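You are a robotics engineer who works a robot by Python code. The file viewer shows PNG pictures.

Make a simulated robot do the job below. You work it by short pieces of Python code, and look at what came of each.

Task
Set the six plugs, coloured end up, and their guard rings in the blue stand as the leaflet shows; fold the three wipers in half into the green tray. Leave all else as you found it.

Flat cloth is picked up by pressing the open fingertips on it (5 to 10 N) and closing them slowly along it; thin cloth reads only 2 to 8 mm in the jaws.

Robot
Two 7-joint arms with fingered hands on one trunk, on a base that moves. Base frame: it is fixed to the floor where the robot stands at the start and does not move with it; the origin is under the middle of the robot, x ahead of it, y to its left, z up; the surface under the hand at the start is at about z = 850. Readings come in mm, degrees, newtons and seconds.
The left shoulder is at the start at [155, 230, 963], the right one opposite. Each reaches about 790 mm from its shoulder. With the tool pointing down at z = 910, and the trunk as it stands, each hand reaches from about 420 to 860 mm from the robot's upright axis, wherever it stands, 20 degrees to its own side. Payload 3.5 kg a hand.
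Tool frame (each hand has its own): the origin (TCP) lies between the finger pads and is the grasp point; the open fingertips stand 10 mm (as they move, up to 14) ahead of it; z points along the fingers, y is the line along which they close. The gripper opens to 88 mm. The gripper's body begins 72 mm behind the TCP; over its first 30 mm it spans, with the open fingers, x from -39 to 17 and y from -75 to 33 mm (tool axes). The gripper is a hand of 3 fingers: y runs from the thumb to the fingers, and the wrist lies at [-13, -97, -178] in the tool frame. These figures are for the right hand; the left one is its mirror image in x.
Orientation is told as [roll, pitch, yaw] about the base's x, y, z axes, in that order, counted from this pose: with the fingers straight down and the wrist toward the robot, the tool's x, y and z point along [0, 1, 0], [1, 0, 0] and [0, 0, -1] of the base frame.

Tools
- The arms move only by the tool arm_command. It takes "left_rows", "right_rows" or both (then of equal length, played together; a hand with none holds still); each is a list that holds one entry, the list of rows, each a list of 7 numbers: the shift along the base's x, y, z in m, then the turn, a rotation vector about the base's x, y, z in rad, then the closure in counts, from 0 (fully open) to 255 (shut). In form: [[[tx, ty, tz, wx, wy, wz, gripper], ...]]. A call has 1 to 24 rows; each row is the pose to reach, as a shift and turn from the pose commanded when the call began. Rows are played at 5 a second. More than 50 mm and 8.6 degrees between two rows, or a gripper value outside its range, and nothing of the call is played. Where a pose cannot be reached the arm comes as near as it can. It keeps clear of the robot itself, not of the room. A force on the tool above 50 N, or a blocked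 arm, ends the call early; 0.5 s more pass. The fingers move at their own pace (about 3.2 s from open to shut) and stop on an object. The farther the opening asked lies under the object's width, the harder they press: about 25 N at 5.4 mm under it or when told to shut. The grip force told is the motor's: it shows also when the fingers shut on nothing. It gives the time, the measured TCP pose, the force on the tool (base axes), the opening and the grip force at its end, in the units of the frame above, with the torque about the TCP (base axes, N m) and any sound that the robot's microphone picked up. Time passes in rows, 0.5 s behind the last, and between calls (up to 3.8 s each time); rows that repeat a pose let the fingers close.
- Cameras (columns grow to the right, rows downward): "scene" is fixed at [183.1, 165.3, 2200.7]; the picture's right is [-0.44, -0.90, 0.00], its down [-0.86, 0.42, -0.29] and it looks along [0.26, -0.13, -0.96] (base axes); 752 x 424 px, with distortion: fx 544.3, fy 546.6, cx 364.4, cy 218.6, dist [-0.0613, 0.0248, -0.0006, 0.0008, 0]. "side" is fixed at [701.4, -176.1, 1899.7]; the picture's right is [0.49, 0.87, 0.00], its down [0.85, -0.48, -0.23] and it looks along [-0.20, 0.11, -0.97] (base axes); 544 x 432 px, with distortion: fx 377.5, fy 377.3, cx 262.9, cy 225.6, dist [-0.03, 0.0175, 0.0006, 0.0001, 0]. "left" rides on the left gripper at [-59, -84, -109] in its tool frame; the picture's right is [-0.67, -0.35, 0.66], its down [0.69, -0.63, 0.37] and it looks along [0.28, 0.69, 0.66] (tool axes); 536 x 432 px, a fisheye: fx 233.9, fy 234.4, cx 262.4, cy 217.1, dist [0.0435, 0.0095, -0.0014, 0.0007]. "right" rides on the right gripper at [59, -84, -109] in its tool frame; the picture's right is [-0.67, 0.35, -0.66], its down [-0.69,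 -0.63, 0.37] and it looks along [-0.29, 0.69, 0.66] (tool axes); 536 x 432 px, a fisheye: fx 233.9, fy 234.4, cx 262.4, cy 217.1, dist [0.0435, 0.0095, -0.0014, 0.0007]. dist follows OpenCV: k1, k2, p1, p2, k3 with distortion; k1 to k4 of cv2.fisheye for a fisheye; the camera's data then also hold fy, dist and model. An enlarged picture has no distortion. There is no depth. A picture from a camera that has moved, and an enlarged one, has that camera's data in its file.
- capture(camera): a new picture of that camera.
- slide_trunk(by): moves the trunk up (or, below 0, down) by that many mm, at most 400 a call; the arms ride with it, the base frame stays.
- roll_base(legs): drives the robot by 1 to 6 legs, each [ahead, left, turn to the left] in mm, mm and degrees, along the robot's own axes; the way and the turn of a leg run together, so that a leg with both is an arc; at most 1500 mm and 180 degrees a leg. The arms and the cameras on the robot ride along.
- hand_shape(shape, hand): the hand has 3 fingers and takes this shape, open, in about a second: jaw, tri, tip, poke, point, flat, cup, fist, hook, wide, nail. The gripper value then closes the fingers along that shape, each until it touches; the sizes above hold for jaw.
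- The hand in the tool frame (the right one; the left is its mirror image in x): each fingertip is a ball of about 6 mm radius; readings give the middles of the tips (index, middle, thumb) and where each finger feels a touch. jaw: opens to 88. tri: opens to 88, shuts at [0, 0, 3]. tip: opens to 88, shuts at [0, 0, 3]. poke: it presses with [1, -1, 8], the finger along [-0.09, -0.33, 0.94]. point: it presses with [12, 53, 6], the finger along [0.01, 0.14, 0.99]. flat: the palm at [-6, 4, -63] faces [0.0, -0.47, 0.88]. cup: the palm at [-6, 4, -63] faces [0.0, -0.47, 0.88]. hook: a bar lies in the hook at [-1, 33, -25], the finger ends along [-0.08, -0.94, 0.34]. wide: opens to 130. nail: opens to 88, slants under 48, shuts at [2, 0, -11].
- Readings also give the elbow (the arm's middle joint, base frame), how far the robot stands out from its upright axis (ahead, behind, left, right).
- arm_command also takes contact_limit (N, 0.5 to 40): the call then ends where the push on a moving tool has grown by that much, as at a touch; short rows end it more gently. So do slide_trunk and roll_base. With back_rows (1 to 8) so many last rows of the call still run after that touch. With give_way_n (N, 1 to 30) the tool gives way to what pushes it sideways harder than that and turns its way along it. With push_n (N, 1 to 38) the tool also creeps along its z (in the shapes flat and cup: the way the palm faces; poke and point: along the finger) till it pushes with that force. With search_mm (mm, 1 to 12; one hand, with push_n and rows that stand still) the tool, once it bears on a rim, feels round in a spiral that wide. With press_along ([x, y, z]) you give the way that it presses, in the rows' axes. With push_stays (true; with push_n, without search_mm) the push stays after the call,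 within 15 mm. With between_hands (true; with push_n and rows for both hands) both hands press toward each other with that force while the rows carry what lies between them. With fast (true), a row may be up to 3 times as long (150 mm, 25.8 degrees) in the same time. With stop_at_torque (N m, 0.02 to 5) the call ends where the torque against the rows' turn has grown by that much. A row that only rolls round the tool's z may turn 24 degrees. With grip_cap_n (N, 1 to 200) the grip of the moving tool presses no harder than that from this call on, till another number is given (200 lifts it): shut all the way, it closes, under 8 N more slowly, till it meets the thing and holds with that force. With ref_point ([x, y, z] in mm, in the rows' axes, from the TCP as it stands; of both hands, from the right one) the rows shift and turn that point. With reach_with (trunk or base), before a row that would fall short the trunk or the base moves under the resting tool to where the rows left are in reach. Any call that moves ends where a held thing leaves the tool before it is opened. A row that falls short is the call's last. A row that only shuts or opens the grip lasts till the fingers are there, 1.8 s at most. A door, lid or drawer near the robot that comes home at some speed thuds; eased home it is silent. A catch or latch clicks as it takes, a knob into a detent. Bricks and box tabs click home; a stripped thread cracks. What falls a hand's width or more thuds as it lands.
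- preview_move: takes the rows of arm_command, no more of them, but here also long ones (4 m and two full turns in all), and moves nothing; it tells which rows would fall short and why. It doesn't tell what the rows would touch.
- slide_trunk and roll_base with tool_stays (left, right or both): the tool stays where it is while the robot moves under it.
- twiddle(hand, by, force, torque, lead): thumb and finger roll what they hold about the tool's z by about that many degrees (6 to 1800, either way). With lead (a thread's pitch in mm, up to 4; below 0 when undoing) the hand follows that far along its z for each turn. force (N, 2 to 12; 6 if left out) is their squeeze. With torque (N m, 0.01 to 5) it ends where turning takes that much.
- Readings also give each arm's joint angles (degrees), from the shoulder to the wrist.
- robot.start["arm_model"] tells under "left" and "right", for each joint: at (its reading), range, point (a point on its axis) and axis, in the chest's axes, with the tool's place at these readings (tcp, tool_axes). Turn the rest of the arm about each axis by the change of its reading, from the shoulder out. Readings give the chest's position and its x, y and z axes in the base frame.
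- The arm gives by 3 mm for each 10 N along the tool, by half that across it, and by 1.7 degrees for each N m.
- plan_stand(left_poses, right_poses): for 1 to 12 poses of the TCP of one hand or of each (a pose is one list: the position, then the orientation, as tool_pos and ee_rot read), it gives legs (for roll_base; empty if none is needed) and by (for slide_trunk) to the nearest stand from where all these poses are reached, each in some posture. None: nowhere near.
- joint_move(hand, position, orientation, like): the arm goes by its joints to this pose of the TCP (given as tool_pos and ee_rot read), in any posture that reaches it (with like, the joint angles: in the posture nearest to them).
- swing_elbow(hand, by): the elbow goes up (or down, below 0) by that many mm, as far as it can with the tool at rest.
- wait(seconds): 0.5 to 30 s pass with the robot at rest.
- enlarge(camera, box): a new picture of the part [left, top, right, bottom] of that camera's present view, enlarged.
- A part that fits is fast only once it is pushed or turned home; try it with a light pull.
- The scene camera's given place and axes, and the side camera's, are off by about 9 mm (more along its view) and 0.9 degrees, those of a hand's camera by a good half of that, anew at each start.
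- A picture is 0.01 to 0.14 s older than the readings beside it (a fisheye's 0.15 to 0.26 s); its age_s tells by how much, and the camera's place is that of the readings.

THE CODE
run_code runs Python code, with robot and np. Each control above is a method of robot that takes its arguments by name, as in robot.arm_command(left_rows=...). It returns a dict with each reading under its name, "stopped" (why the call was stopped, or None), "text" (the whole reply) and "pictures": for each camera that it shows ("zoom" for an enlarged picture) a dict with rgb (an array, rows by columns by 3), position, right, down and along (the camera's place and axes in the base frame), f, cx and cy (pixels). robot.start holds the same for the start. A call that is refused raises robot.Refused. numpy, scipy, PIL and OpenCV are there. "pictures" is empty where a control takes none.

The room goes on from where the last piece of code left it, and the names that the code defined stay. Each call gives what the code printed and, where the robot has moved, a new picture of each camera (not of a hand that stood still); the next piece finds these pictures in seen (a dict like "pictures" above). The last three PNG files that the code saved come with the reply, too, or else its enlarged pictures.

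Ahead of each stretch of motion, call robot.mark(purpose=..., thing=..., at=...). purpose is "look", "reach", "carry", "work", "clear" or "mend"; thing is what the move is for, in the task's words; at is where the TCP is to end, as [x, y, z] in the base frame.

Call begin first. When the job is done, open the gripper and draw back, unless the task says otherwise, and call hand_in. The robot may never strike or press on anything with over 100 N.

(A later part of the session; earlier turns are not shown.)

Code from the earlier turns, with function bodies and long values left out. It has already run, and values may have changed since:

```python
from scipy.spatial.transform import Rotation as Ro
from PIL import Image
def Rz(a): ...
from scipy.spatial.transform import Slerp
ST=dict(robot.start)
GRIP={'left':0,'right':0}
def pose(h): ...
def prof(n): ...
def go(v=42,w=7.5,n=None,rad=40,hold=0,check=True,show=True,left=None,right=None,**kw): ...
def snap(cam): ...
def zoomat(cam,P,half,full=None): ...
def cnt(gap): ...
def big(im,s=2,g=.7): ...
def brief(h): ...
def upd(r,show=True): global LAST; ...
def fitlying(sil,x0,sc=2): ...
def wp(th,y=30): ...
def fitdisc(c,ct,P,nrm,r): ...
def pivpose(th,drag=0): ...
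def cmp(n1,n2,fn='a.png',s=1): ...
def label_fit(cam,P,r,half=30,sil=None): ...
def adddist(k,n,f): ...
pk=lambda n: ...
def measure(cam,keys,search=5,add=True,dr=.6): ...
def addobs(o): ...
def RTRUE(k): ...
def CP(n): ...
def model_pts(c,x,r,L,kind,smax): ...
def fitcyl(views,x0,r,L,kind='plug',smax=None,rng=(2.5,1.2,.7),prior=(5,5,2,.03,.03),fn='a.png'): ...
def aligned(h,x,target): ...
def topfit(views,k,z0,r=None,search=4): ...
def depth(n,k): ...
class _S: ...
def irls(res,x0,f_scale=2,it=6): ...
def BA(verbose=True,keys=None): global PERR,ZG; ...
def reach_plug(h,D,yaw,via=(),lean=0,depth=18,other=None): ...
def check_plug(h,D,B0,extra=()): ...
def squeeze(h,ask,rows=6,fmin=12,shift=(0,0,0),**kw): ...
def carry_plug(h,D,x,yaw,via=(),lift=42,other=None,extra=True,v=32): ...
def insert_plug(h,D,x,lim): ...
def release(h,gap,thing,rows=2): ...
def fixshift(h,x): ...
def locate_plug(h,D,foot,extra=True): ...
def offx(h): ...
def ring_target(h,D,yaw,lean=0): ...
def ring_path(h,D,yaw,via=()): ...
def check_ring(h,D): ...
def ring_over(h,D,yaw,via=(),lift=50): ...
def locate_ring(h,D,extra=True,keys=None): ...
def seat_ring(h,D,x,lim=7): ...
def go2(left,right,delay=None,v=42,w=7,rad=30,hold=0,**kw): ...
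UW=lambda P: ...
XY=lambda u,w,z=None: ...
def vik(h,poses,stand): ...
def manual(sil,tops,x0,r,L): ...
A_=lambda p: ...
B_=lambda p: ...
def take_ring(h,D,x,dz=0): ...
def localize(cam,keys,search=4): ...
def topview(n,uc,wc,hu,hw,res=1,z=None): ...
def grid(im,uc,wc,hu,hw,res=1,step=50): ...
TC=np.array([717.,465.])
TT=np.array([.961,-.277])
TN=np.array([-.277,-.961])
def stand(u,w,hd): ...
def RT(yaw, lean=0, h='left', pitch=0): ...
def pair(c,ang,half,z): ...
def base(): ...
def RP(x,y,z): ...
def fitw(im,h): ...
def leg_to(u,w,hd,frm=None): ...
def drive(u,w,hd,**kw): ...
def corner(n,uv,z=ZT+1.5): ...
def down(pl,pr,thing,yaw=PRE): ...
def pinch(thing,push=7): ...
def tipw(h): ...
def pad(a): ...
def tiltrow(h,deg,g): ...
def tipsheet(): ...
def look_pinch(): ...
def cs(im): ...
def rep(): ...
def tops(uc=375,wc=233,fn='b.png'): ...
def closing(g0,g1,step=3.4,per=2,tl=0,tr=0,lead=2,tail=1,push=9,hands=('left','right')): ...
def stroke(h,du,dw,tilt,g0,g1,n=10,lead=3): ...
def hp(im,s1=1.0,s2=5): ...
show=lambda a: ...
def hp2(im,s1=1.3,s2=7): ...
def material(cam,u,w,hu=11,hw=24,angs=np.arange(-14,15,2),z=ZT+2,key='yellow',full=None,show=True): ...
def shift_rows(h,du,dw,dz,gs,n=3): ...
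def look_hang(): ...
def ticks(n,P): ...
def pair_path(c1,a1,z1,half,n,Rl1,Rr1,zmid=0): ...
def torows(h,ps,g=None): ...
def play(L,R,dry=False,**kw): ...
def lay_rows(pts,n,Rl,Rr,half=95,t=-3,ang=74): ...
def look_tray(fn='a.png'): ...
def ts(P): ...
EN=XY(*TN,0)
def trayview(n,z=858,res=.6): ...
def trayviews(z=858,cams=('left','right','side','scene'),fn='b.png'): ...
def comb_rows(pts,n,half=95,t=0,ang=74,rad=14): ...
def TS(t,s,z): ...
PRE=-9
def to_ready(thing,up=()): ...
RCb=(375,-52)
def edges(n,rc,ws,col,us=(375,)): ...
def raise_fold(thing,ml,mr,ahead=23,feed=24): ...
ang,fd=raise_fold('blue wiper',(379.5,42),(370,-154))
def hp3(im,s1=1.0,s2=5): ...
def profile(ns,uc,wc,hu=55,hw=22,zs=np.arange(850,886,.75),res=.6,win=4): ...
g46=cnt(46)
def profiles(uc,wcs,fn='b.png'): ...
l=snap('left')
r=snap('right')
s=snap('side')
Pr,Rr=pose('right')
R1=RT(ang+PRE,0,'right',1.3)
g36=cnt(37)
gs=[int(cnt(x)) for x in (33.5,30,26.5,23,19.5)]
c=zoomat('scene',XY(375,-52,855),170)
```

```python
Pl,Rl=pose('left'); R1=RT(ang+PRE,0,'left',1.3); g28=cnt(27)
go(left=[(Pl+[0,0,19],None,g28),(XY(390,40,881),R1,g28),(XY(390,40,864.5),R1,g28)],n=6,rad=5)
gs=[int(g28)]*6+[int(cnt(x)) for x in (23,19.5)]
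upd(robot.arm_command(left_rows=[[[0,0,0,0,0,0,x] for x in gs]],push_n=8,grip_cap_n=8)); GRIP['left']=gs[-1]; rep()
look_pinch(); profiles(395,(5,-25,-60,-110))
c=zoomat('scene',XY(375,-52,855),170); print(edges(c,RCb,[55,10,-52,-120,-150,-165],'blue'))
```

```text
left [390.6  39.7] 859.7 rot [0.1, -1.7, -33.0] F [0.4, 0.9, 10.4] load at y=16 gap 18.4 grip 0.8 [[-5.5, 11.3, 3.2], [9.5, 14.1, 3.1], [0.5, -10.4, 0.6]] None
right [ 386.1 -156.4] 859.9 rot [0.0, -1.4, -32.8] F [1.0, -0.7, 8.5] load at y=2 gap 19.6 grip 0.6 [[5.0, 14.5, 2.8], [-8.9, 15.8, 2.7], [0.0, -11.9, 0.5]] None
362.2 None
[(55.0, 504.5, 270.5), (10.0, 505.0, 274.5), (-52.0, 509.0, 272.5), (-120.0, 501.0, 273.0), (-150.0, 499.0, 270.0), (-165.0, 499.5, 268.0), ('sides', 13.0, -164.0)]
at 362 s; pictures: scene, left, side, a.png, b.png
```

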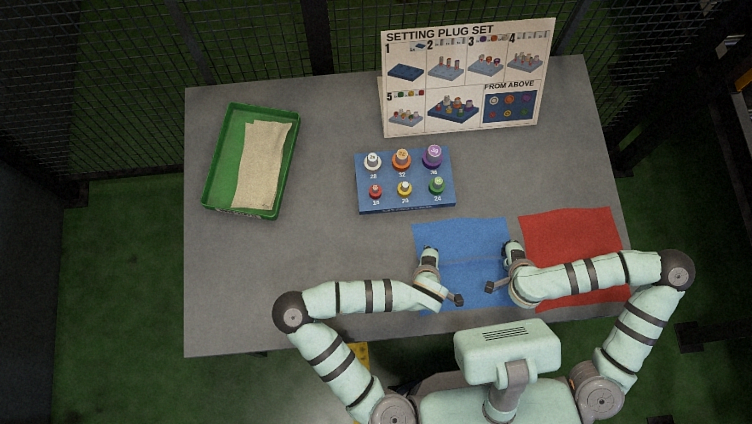

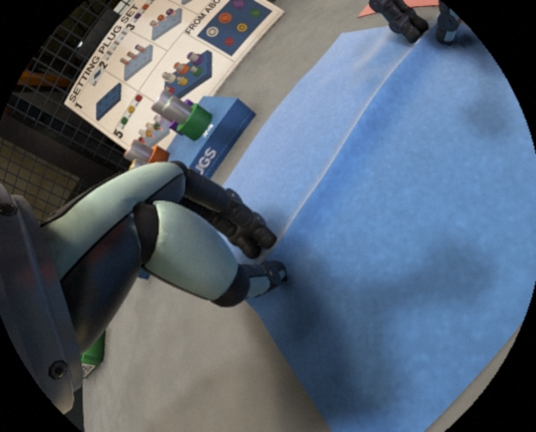

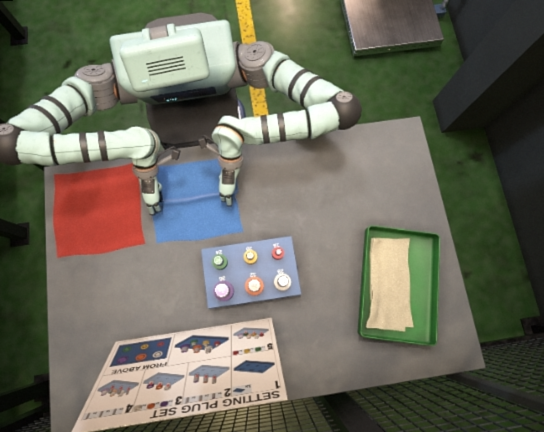

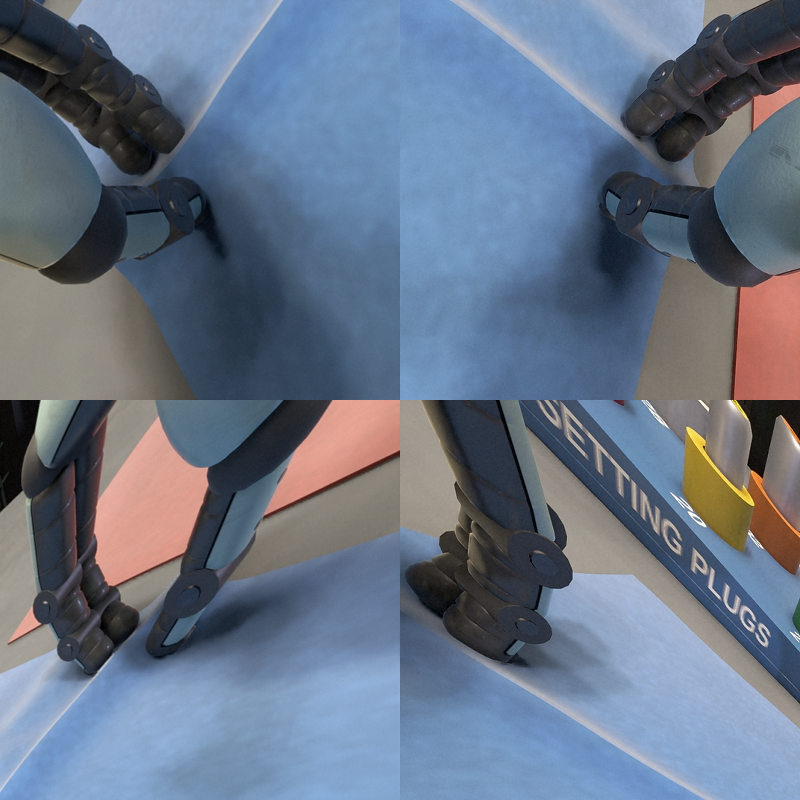

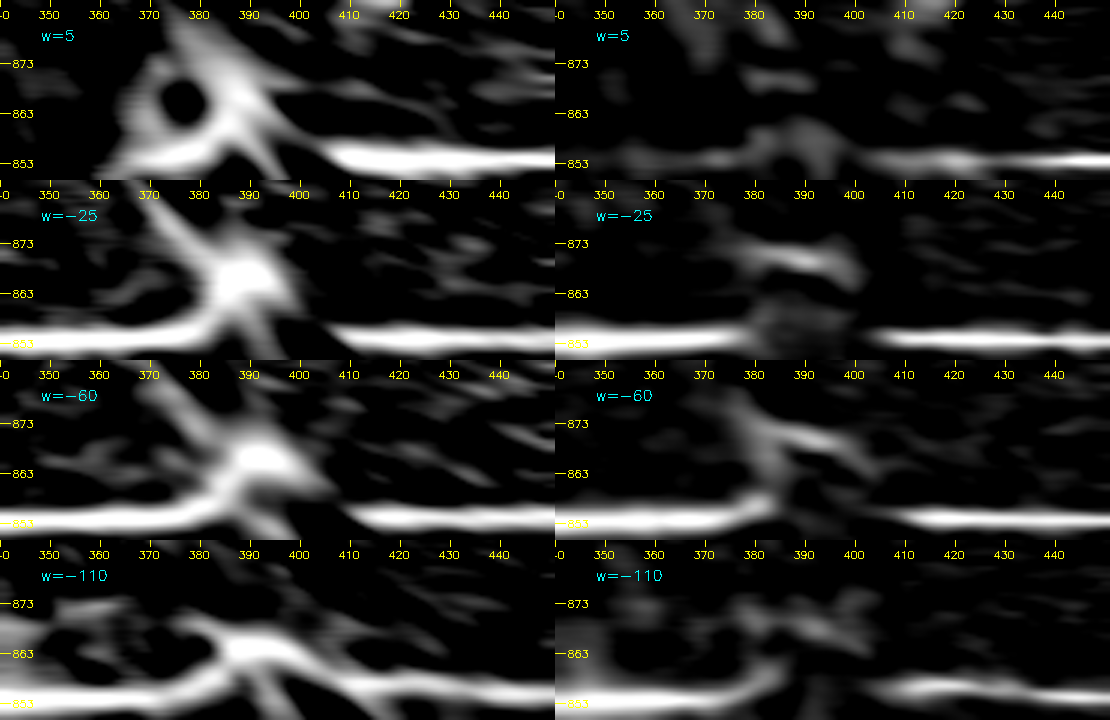

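```python
def clamp(thing,dz=(5.5,5)):
    robot.mark(purpose='reach',thing=thing,at=list(pose('left')[0]+[0,0,3]))
    rows={h+'_rows':[shift_rows(h,0,0,z,[GRIP[h]]*2+[255]*3,n=1)] for h,z in zip(('left','right'),dz)}
    upd(robot.arm_command(**rows,grip_cap_n=8)); GRIP['left']=GRIP['right']=255; rep()
clamp('blue wiper'); look_pinch()
```

```text
left [389.5  39.7] 863.3 rot [0.0, -1.5, -33.0] F [-1.7, -0.7, 2.9] load at y=119 gap 0.0 grip 7.6 [[-3.9, 3.4, 3.8], [9.1, 1.4, 4.2], [1.4, -8.7, 4.1]] None
right [ 385.4 -155.9] 864.1 rot [-0.1, -1.2, -32.8] F [1.9, 0.1, 3.5] load at y=-71 gap 0.0 grip 7.5 [[2.8, 2.7, 4.1], [-9.6, 4.8, 3.3], [-1.2, -8.0, 4.2]] None
364.7 None
at 365 s; pictures: scene, right, left, side, a.png
```

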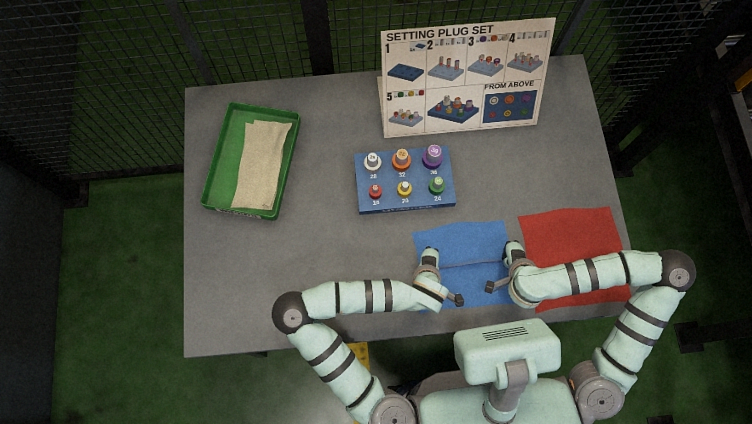

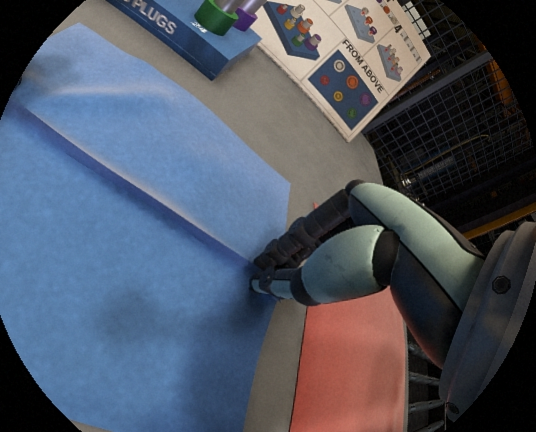

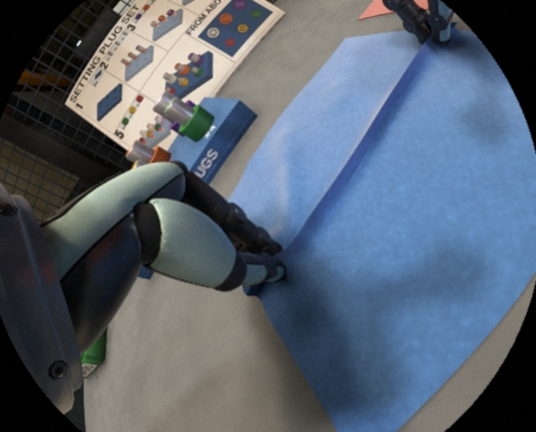

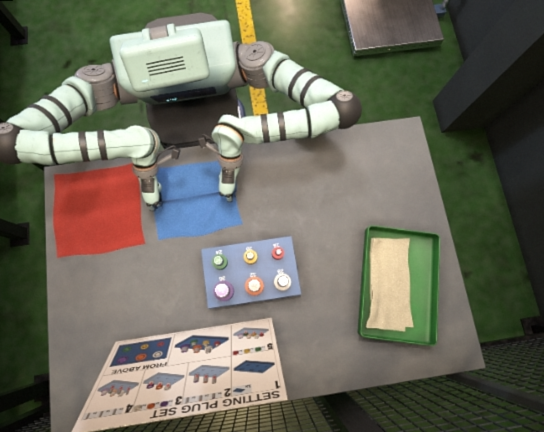

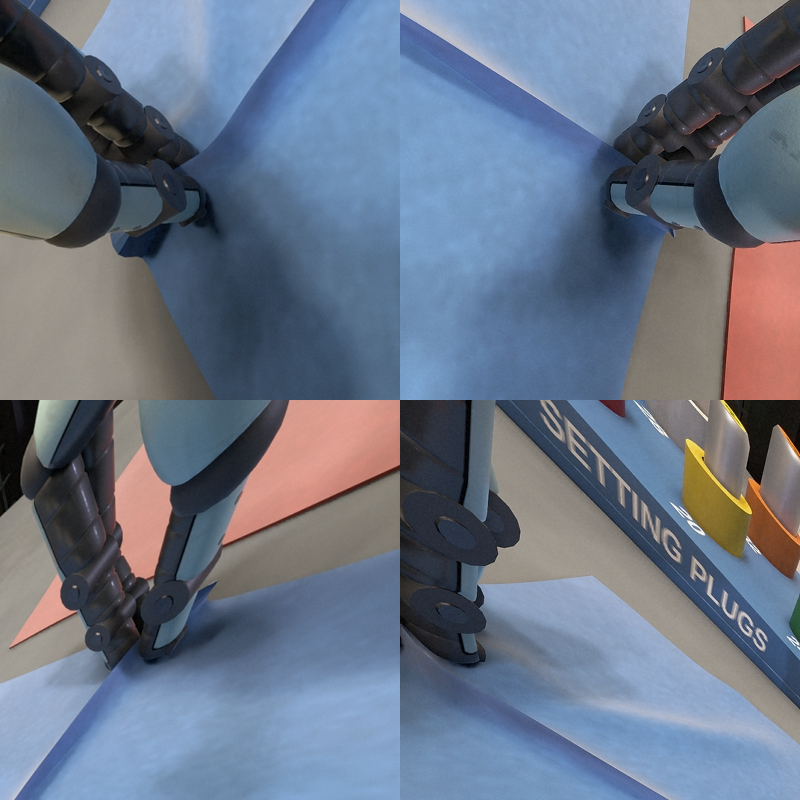

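```python
def lift_fold(thing):
    Pl,Pr=pose('left')[0],pose('right')[0]
    robot.mark(purpose='work',thing=thing+' (fold)',at=[*Pl[:2],1020])
    go(left=[(np.array([*Pl[:2],1020]),None)],right=[(np.array([*Pr[:2],1020]),None)],v=20,hold=2); rep(); look_hang()
lift_fold('blue wiper')
```

```text
left [390.2  39.6] 1018.3 rot [0.1, -1.4, -33.0] F [-1.6, 0.0, -2.1] load at y=561 gap 0.0 grip 8.7 [[-3.9, 3.4, 3.8], [9.1, 1.4, 4.2], [1.4, -8.7, 4.1]] None
right [ 385.6 -156.9] 1017.8 rot [-0.1, -1.2, -32.8] F [0.7, 0.2, -1.6] load at y=80 gap 0.0 grip 7.8 [[3.3, 4.1, 3.1], [-9.3, 2.6, 4.3], [-1.2, -8.0, 4.2]] None
367.8 None
at 368 s; pictures: scene, right, left, side, a.png
```

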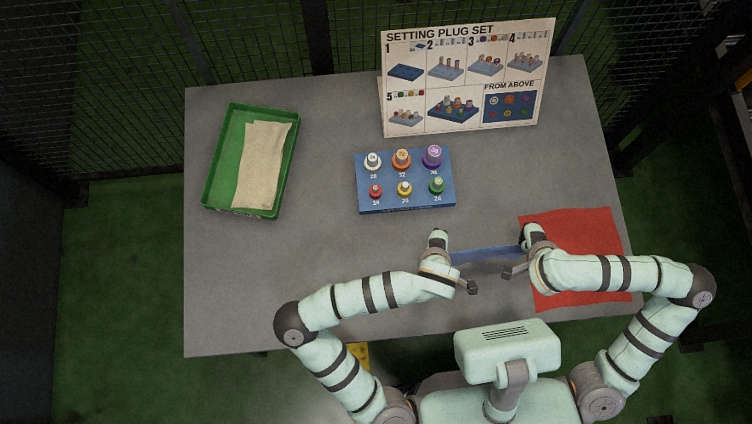

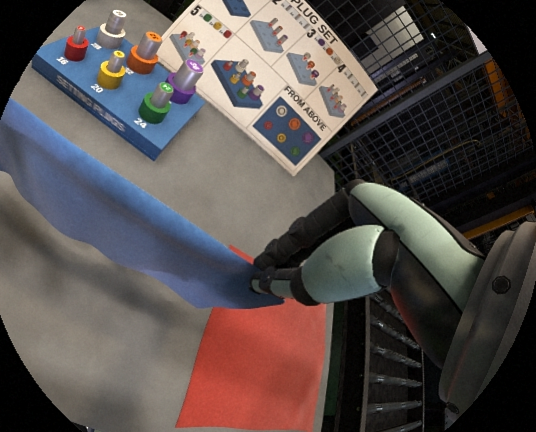

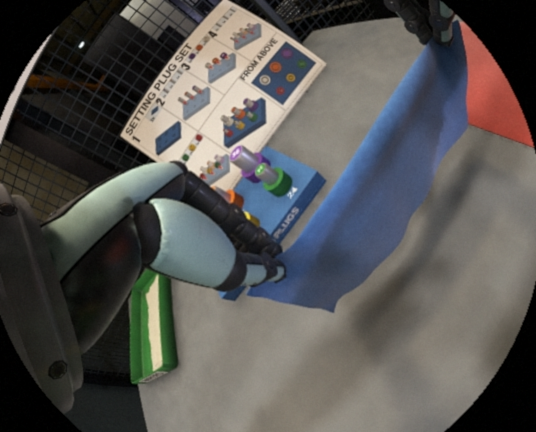

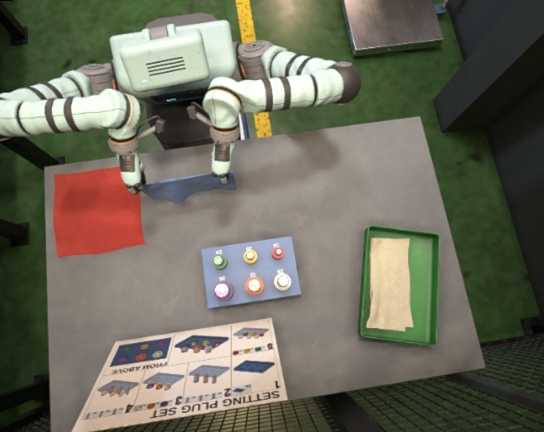

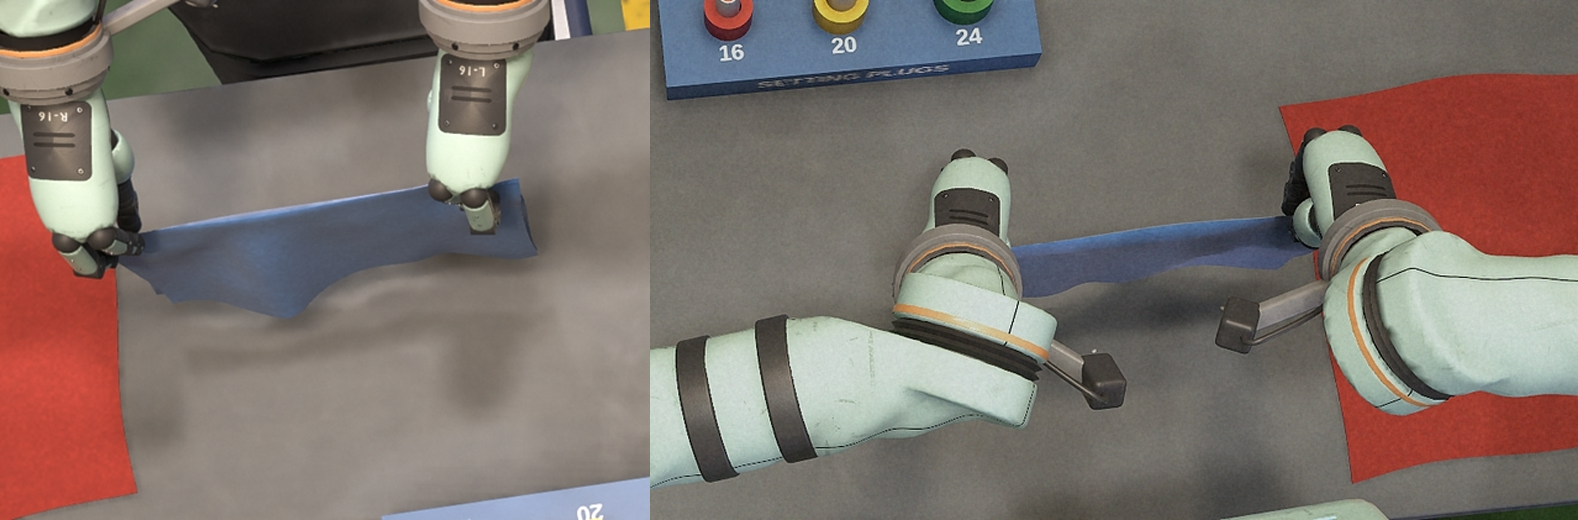

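```python
robot.mark(purpose='carry',thing='blue wiper',at=list(pair(TC+122*TN,74,97,985)[0]))
drive(-3,332,21)
def half_now(): return np.linalg.norm(pose('left')[0]-pose('right')[0])/2
def to_rim(half,t=0,n=15):
    """swing the hanging wiper in line with the tray and sink beyond its right rim"""
    Pl,Rl=pose('left'); Pr,Rr=pose('right'); a,b=UW(Pl),UW(Pr); c0=(a+b)/2; d=a-b; a0=np.degrees(np.arctan2(-d[0],d[1])); h0=np.linalg.norm(d)/2; z0=(Pl[2]+Pr[2])/2
    c1=TC+126*TN+t*TT; Rl1,Rr1=RT(40,8,'left',0),RT(26,0,'right',22)
    sl=Slerp([0,1],Ro.from_matrix([Rl,Rl1])); sr=Slerp([0,1],Ro.from_matrix([Rr,Rr1])); L=[];R=[]
    for f in prof(n)[0]:
        e=min(1,f/.86); e=e if e<.8 else .8+.2*(1-(1-(e-.8)/.2)**1.6); z=np.interp(f,[0,.15,.72,.86,1],[z0,1035,1035,1018,986])
        pl,pr=pair(c0+(c1-c0)*e,a0+(74-a0)*e,h0+(half-h0)*e,z); L.append((pl,sl(min(e,1)).as_matrix())); R.append((pr,sr(min(e,1)).as_matrix()))
    return L,R
HB=half_now()-1; print(HB)
L,R=to_rim(HB); ok=play(L+[L[-1]]*1,R+[R[-1]]*1); rep(); look_tray()
```

```text
leg [174.6 360.1  20.2] -> stand [ -0.74 332.32] 21.4 stopped None t 370.8
left [431.85 590.29] 1017.7 gap 0.0 F [-1.4, 0.1, 0.2]
right [496.43 404.49] 1017.2 gap 0.0 F [-1.4, 2.9, 0.5]
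97.35077528926756
preview: left hand would fall short: row 12 (row 12: the arm would meet the robot's body; short by 19.0 mm and 2.0 degrees; the last pose is in reach with the trunk moved by 100.0 mm; with reach_with the robot looks for a place from which the rows are in reach)
left fingertips at the last pose, as now bent (base frame): [[686.0, 131.0, 983.0], [681.0, 143.0, 981.0], [674.0, 132.0, 982.0]]
right fingertips at the last pose, as now bent (base frame): [[842.0, 21.0, 984.0], [842.0, 9.0, 984.0], [832.0, 16.0, 980.0]]
left [431.8 590.3] 1017.7 rot [0.0, -1.4, -12.4] F [-1.4, 0.1, 0.2] load at y=241 gap 0.0 grip 8.3 [[-3.9, 3.4, 3.8], [9.1, 1.4, 4.2], [1.4, -8.7, 4.1]] None
right [496.4 404.5] 1017.2 rot [-0.2, -1.1, -12.2] F [-1.4, 2.9, 0.5] load at y=213 gap 0.0 grip 8.2 [[3.3, 4.1, 3.1], [-9.3, 2.6, 4.3], [-1.2, -8.0, 4.2]] None
370.8 None
at 371 s; pictures: scene, right, left, side, a.png
```

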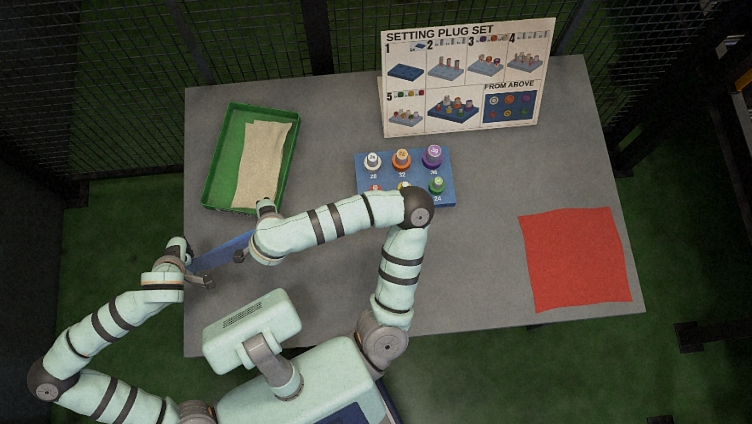

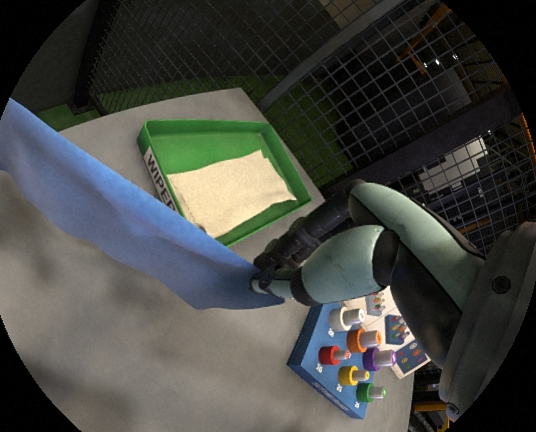

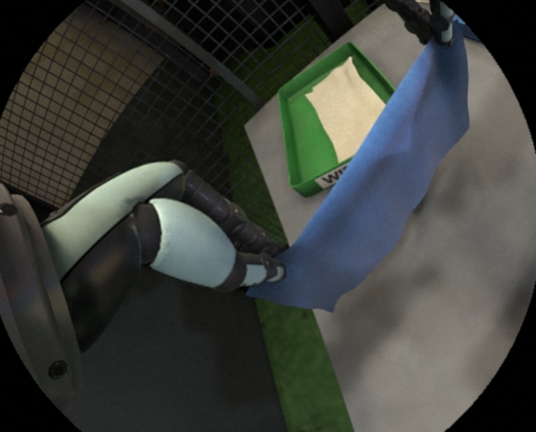

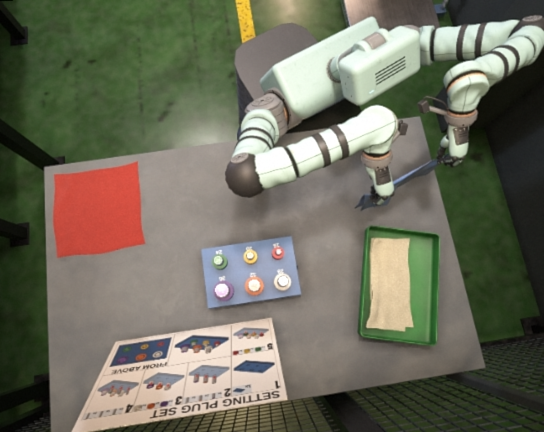

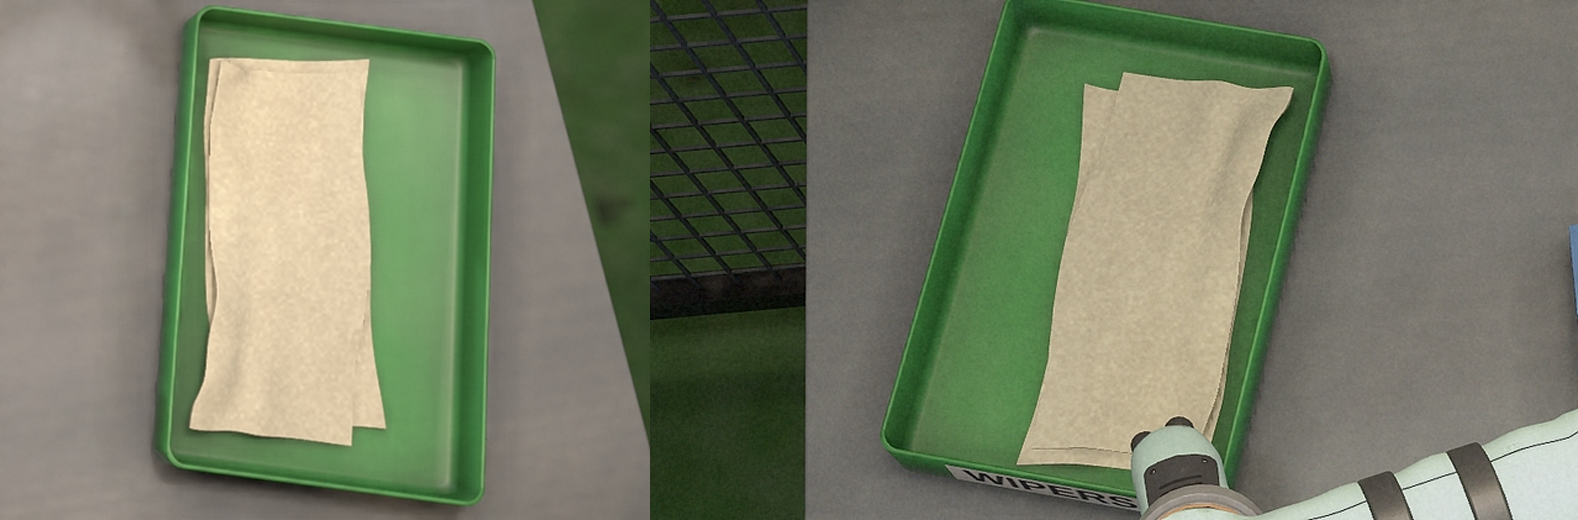

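```python
def to_rim(half,t=0,n=15,yl=32,s=121):
    Pl,Rl=pose('left'); Pr,Rr=pose('right'); a,b=UW(Pl),UW(Pr); c0=(a+b)/2; d=a-b; a0=np.degrees(np.arctan2(-d[0],d[1])); h0=np.linalg.norm(d)/2; z0=(Pl[2]+Pr[2])/2
    c1=TC+s*TN+t*TT; Rl1,Rr1=RT(yl,8,'left',0),RT(26,0,'right',22)
    sl=Slerp([0,1],Ro.from_matrix([Rl,Rl1])); sr=Slerp([0,1],Ro.from_matrix([Rr,Rr1])); L=[];R=[]
    for f in prof(n)[0]:
        e=min(1,f/.86); e=e if e<.8 else .8+.2*(1-(1-(e-.8)/.2)**1.6); z=np.interp(f,[0,.15,.72,.86,1],[z0,1030,1030,1015,986])
        pl,pr=pair(c0+(c1-c0)*e,a0+(74-a0)*e,h0+(half-h0)*e,z); L.append((pl,sl(min(e,1)).as_matrix())); R.append((pr,sr(min(e,1)).as_matrix()))
    return L,R
for yl in (33,28,22):
    L,R=to_rim(HB,3,yl=yl); ok=play(L+[L[-1]],R+[R[-1]])
    if ok: break
print(yl); rep(); look_tray()
```

```text
33
left [593.7 372.2] 986.4 rot [-7.6, 0.0, 12.1] F [1.4, 1.6, -0.2] load at y=193 gap 0.0 grip 8.3 [[-4.0, 3.8, 4.3], [9.1, 1.4, 4.2], [0.1, -8.0, 4.3]] None
right [780.1 318.8] 985.5 rot [0.1, -22.2, 4.9] F [-1.4, 1.3, 1.5] load at y=-259 gap 0.0 grip 8.5 [[3.4, 2.6, 2.9], [-9.3, 2.6, 4.3], [-0.5, -9.6, 4.1]] None
376.3 None
at 377 s; pictures: scene, right, left, side, a.png
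```

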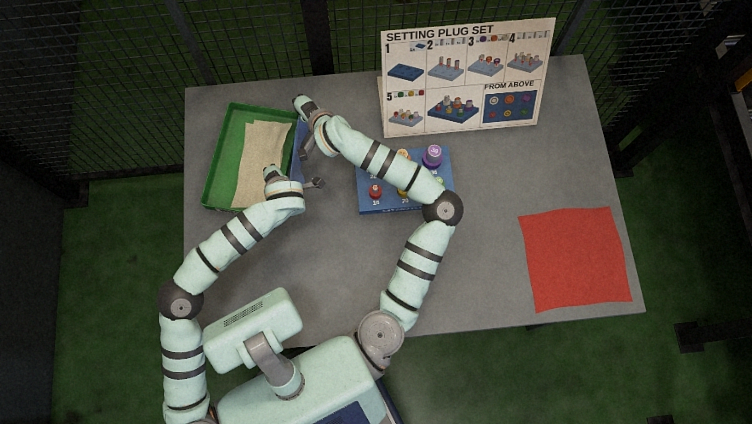

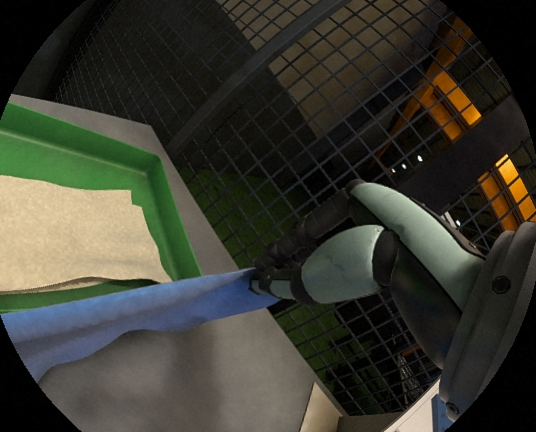

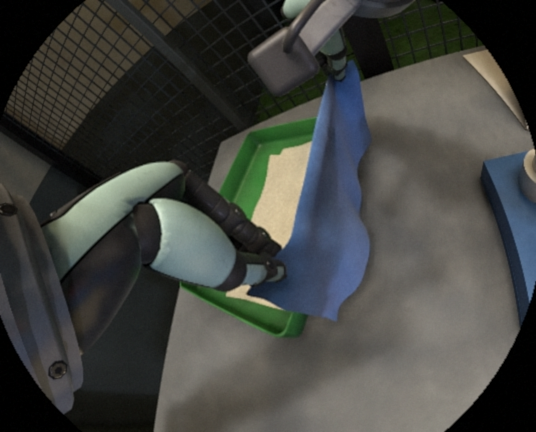

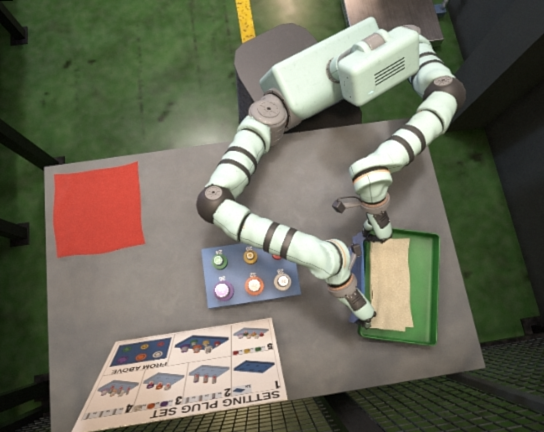

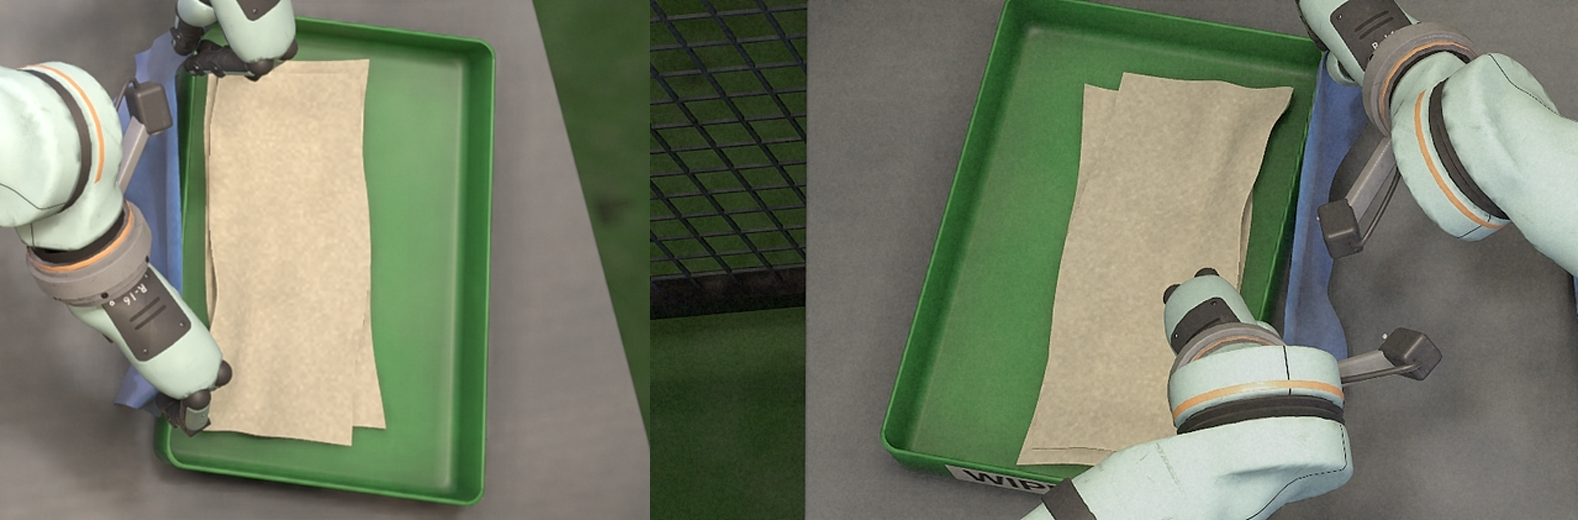

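```python
robot.mark(purpose='work',thing='blue wiper (fold into the green tray)',at=list(pair(TC-38*TN,74,HB,880)[0]))
L,R=comb_rows([(121,986,26,22,33),(92,957,30,20,42),(40,926,35,17,52),(-14,903,38,16,56),(-38,881,38,16,56)],14,half=HB,t=6)
play(L+[L[-1]]*2,R+[R[-1]]*2); rep(); print(ST['right_elbow']); look_tray(); trayviews(863)
```

```text
left [638.9 528.2] 880.5 rot [-8.3, 0.0, 35.0] F [-0.6, -1.2, 0.4] load at y=213 gap 0.0 grip 8.1 [[-3.8, 2.8, 4.2], [9.1, 1.4, 4.2], [0.1, -8.0, 4.3]] None
right [827.  474.9] 881.8 rot [0.0, -16.0, 16.9] F [-3.2, 0.0, 3.1] load at y=-6 gap 0.0 grip 8.3 [[3.4, 2.6, 2.9], [-9.3, 2.6, 4.3], [-1.0, -7.3, 3.9]] None
381.2 None
[549.0, -37.0, 1013.0]
at 381 s; pictures: scene, right, left, side, a.png, b.png
```

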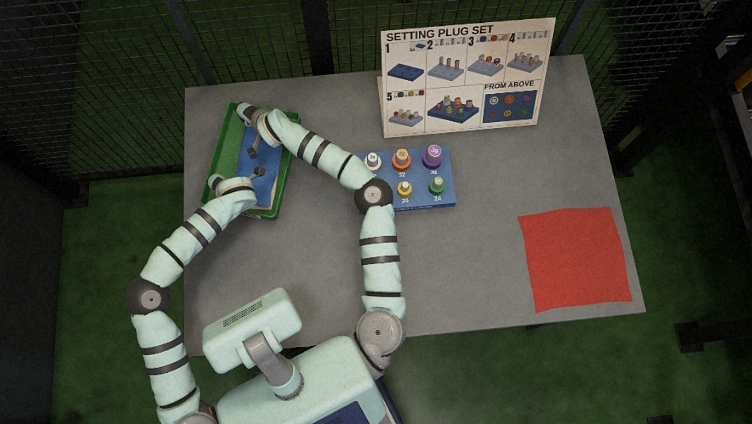

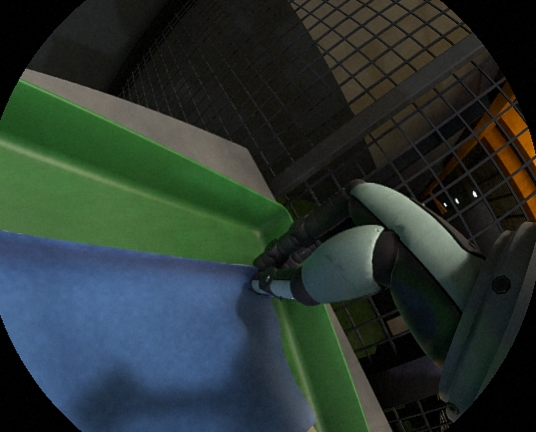

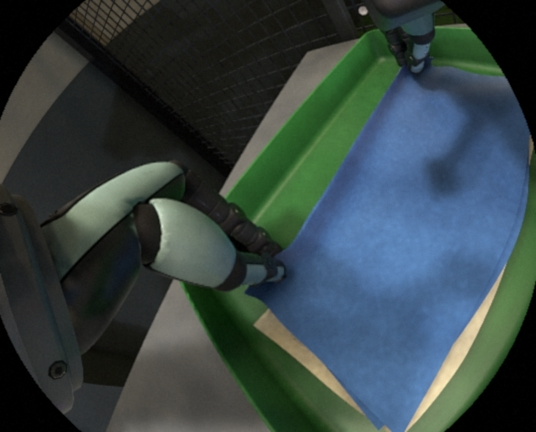

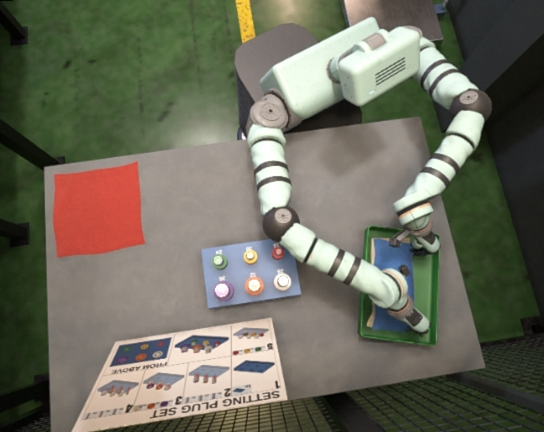

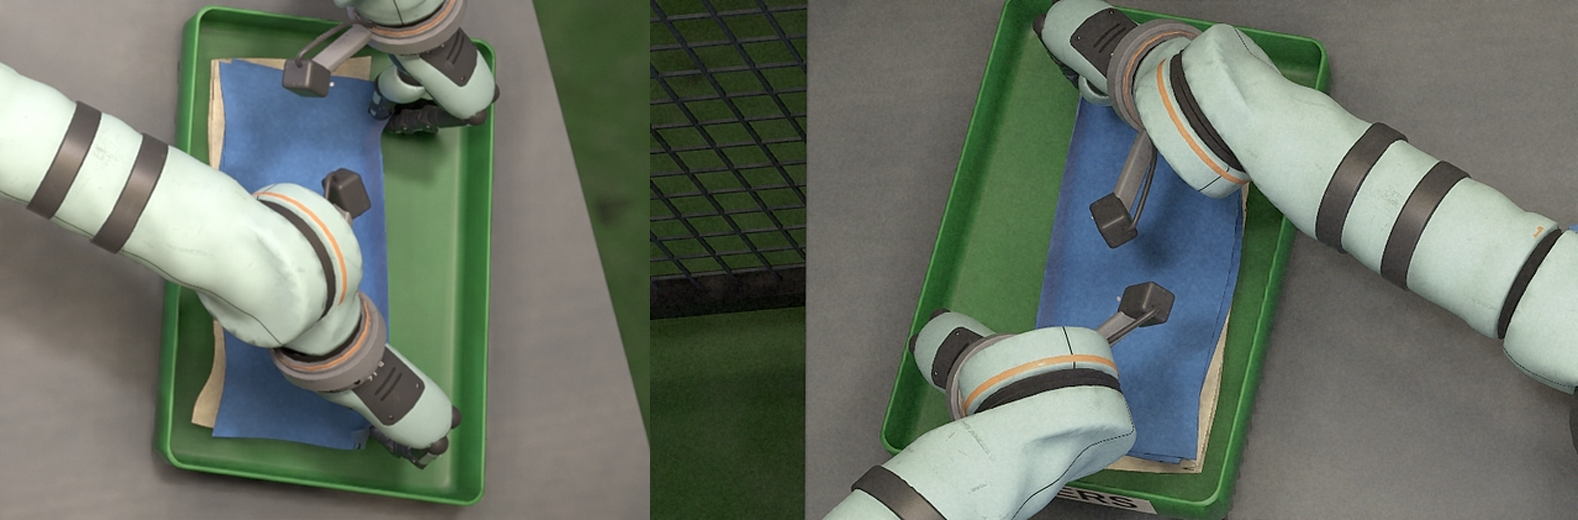

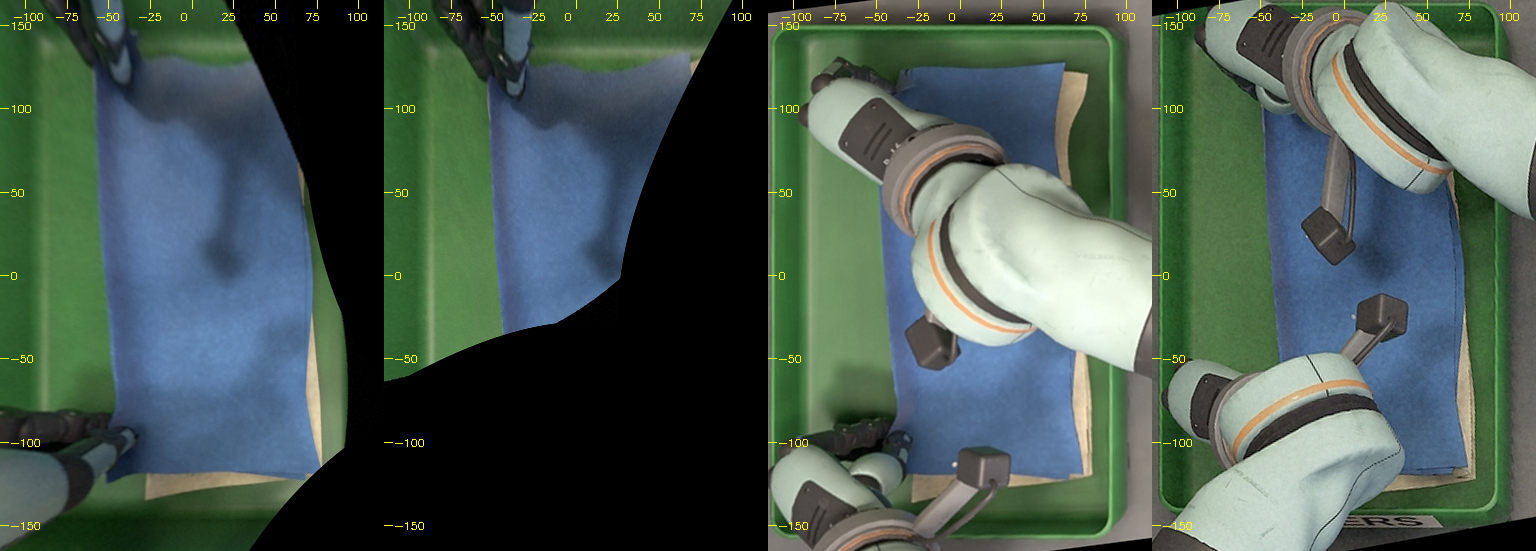

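```python
def let_go(thing,sweep=16):
    Pl,Rl=pose('left'); Pr,Rr=pose('right'); g=cnt(17)
    robot.mark(purpose='clear',thing=thing,at=list(Pl-sweep*EN+[0,0,75]))
    st=[(0,0),(0,0),(0,0),(.25,-1),(.6,-1),(.9,2),(1,12),(1,30),(1,52),(1,70),(1,76),(1,76)]
    play([(Pl-a*sweep*EN+[0,0,z],Rl,g) for a,z in st],[(Pr-a*sweep*EN+[0,0,z],Rr,g) for a,z in st]); rep()
let_go('blue wiper'); look_tray(); trayviews(863)
```

```text
preview: right hand would fall short: row 8, 9, 10, 11, 12 (row 8: joint 7 at its end (1 is at the shoulder); short by 4.0 mm and 0.0 degrees; another posture of the arm reaches the last pose; with reach_with the robot looks for a place from which the rows are in reach)
left fingertips at the last pose, as now bent (base frame): [[800.0, 275.0, 953.0], [792.0, 285.0, 951.0], [789.0, 272.0, 953.0]]
right fingertips at the last pose, as now bent (base frame): [[954.0, 164.0, 956.0], [958.0, 153.0, 955.0], [945.0, 157.0, 952.0]]
left [638.9 528.2] 880.5 rot [-8.3, 0.0, 35.0] F [-0.6, -1.2, 0.4] load at y=213 gap 0.0 grip 8.1 [[-3.8, 2.8, 4.2], [9.1, 1.4, 4.2], [0.1, -8.0, 4.3]] None
right [827.  474.9] 881.8 rot [0.0, -16.0, 16.9] F [-3.2, 0.0, 3.1] load at y=-6 gap 0.0 grip 8.3 [[3.4, 2.6, 2.9], [-9.3, 2.6, 4.3], [-1.0, -7.3, 3.9]] None
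381.2 None
at 381 s; pictures: scene, side, a.png, b.png
```

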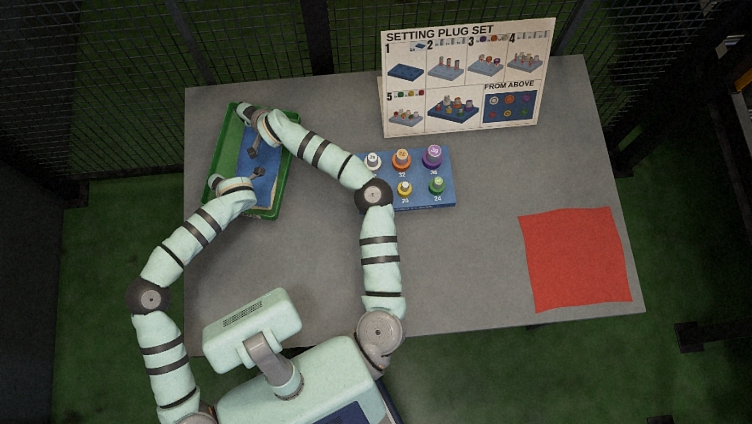

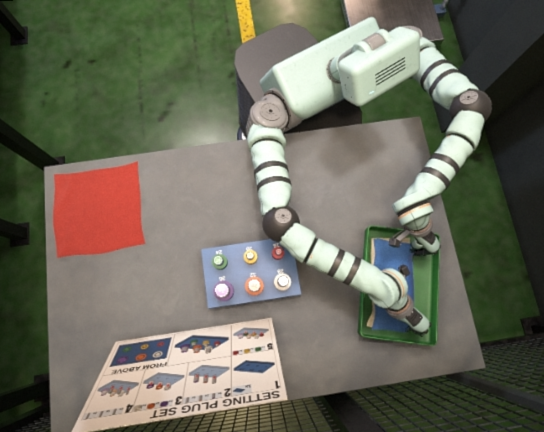

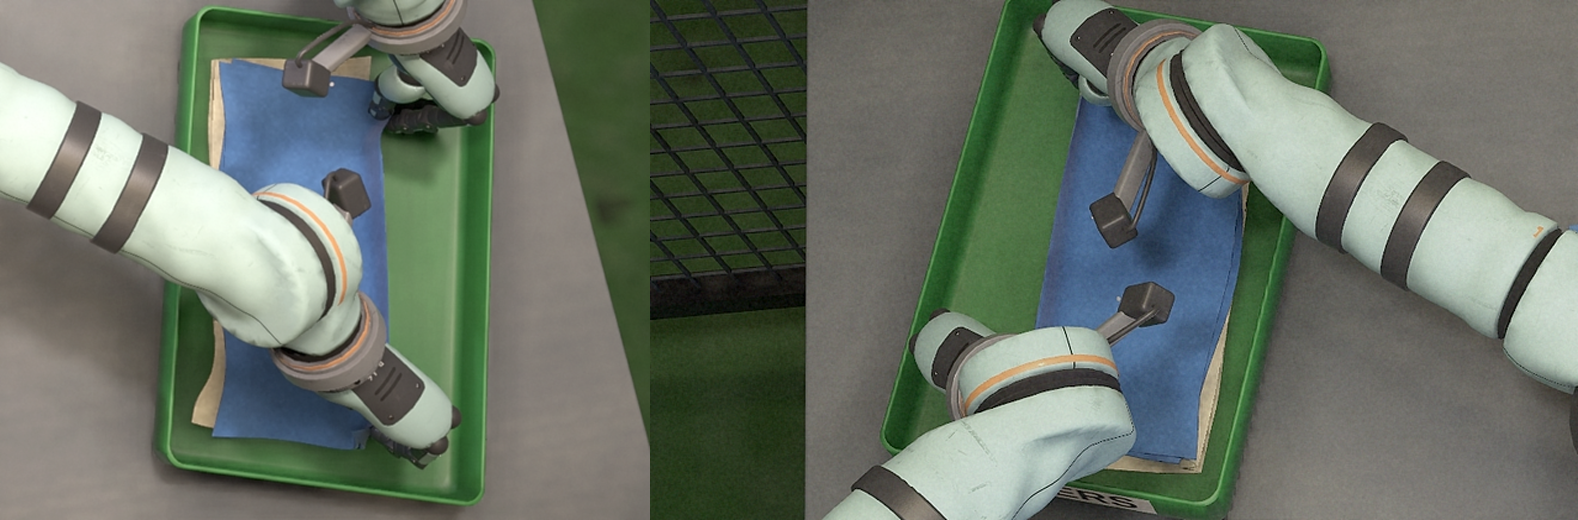

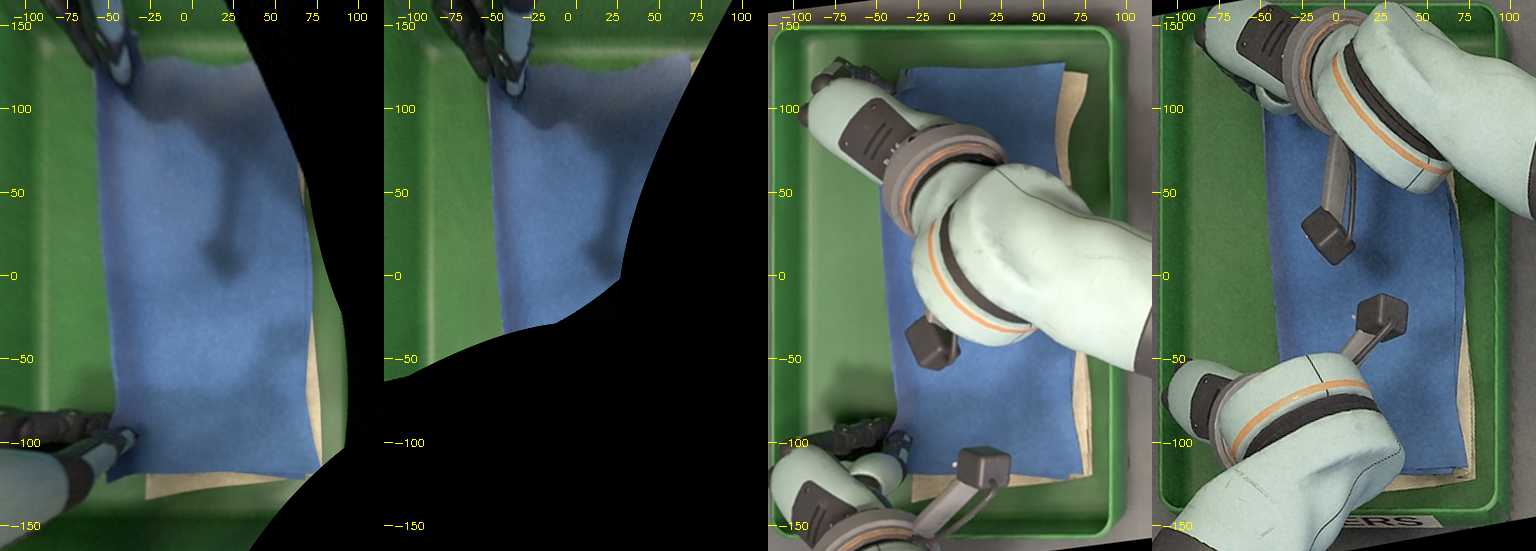

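```python
def let_go(thing,sweep=16):
    Pl,Rl=pose('left'); Pr,Rr=pose('right'); g=cnt(17)
    robot.mark(purpose='clear',thing=thing,at=list(Pl-sweep*EN+[0,0,75]))
    st=[(0,0),(0,0),(0,0),(.25,-1),(.6,-1),(.9,2),(1,12),(1,30),(1,52),(1,70),(1,76),(1,76)]
    play([(Pl-a*sweep*EN+[0,0,z],Rz(-max(z,0)/8)@Rl,g) for a,z in st],[(Pr-a*sweep*EN+[0,0,z],Rz(-max(z,0)/6)@Rr,g) for a,z in st]); rep()
let_go('blue wiper'); look_tray(); trayviews(863)
```

```text
left [643.1 544.5] 956.7 rot [-8.3, -0.1, 25.4] F [-0.4, 0.9, -1.4] load at y=104 gap 18.0 grip 0.0 [[-5.5, 15.0, 3.5], [9.0, 15.8, 2.9], [-0.4, -16.4, 2.3]] None
right [830.7 491. ] 957.6 rot [-0.1, -15.6, 4.4] F [-0.6, -0.9, -1.8] load at y=139 gap 19.0 grip 0.2 [[5.0, 14.9, 2.7], [-9.5, 14.7, 3.5], [0.4, -16.5, 1.9]] None
384.5 None
at 384 s; pictures: scene, right, left, side, a.png, b.png
```

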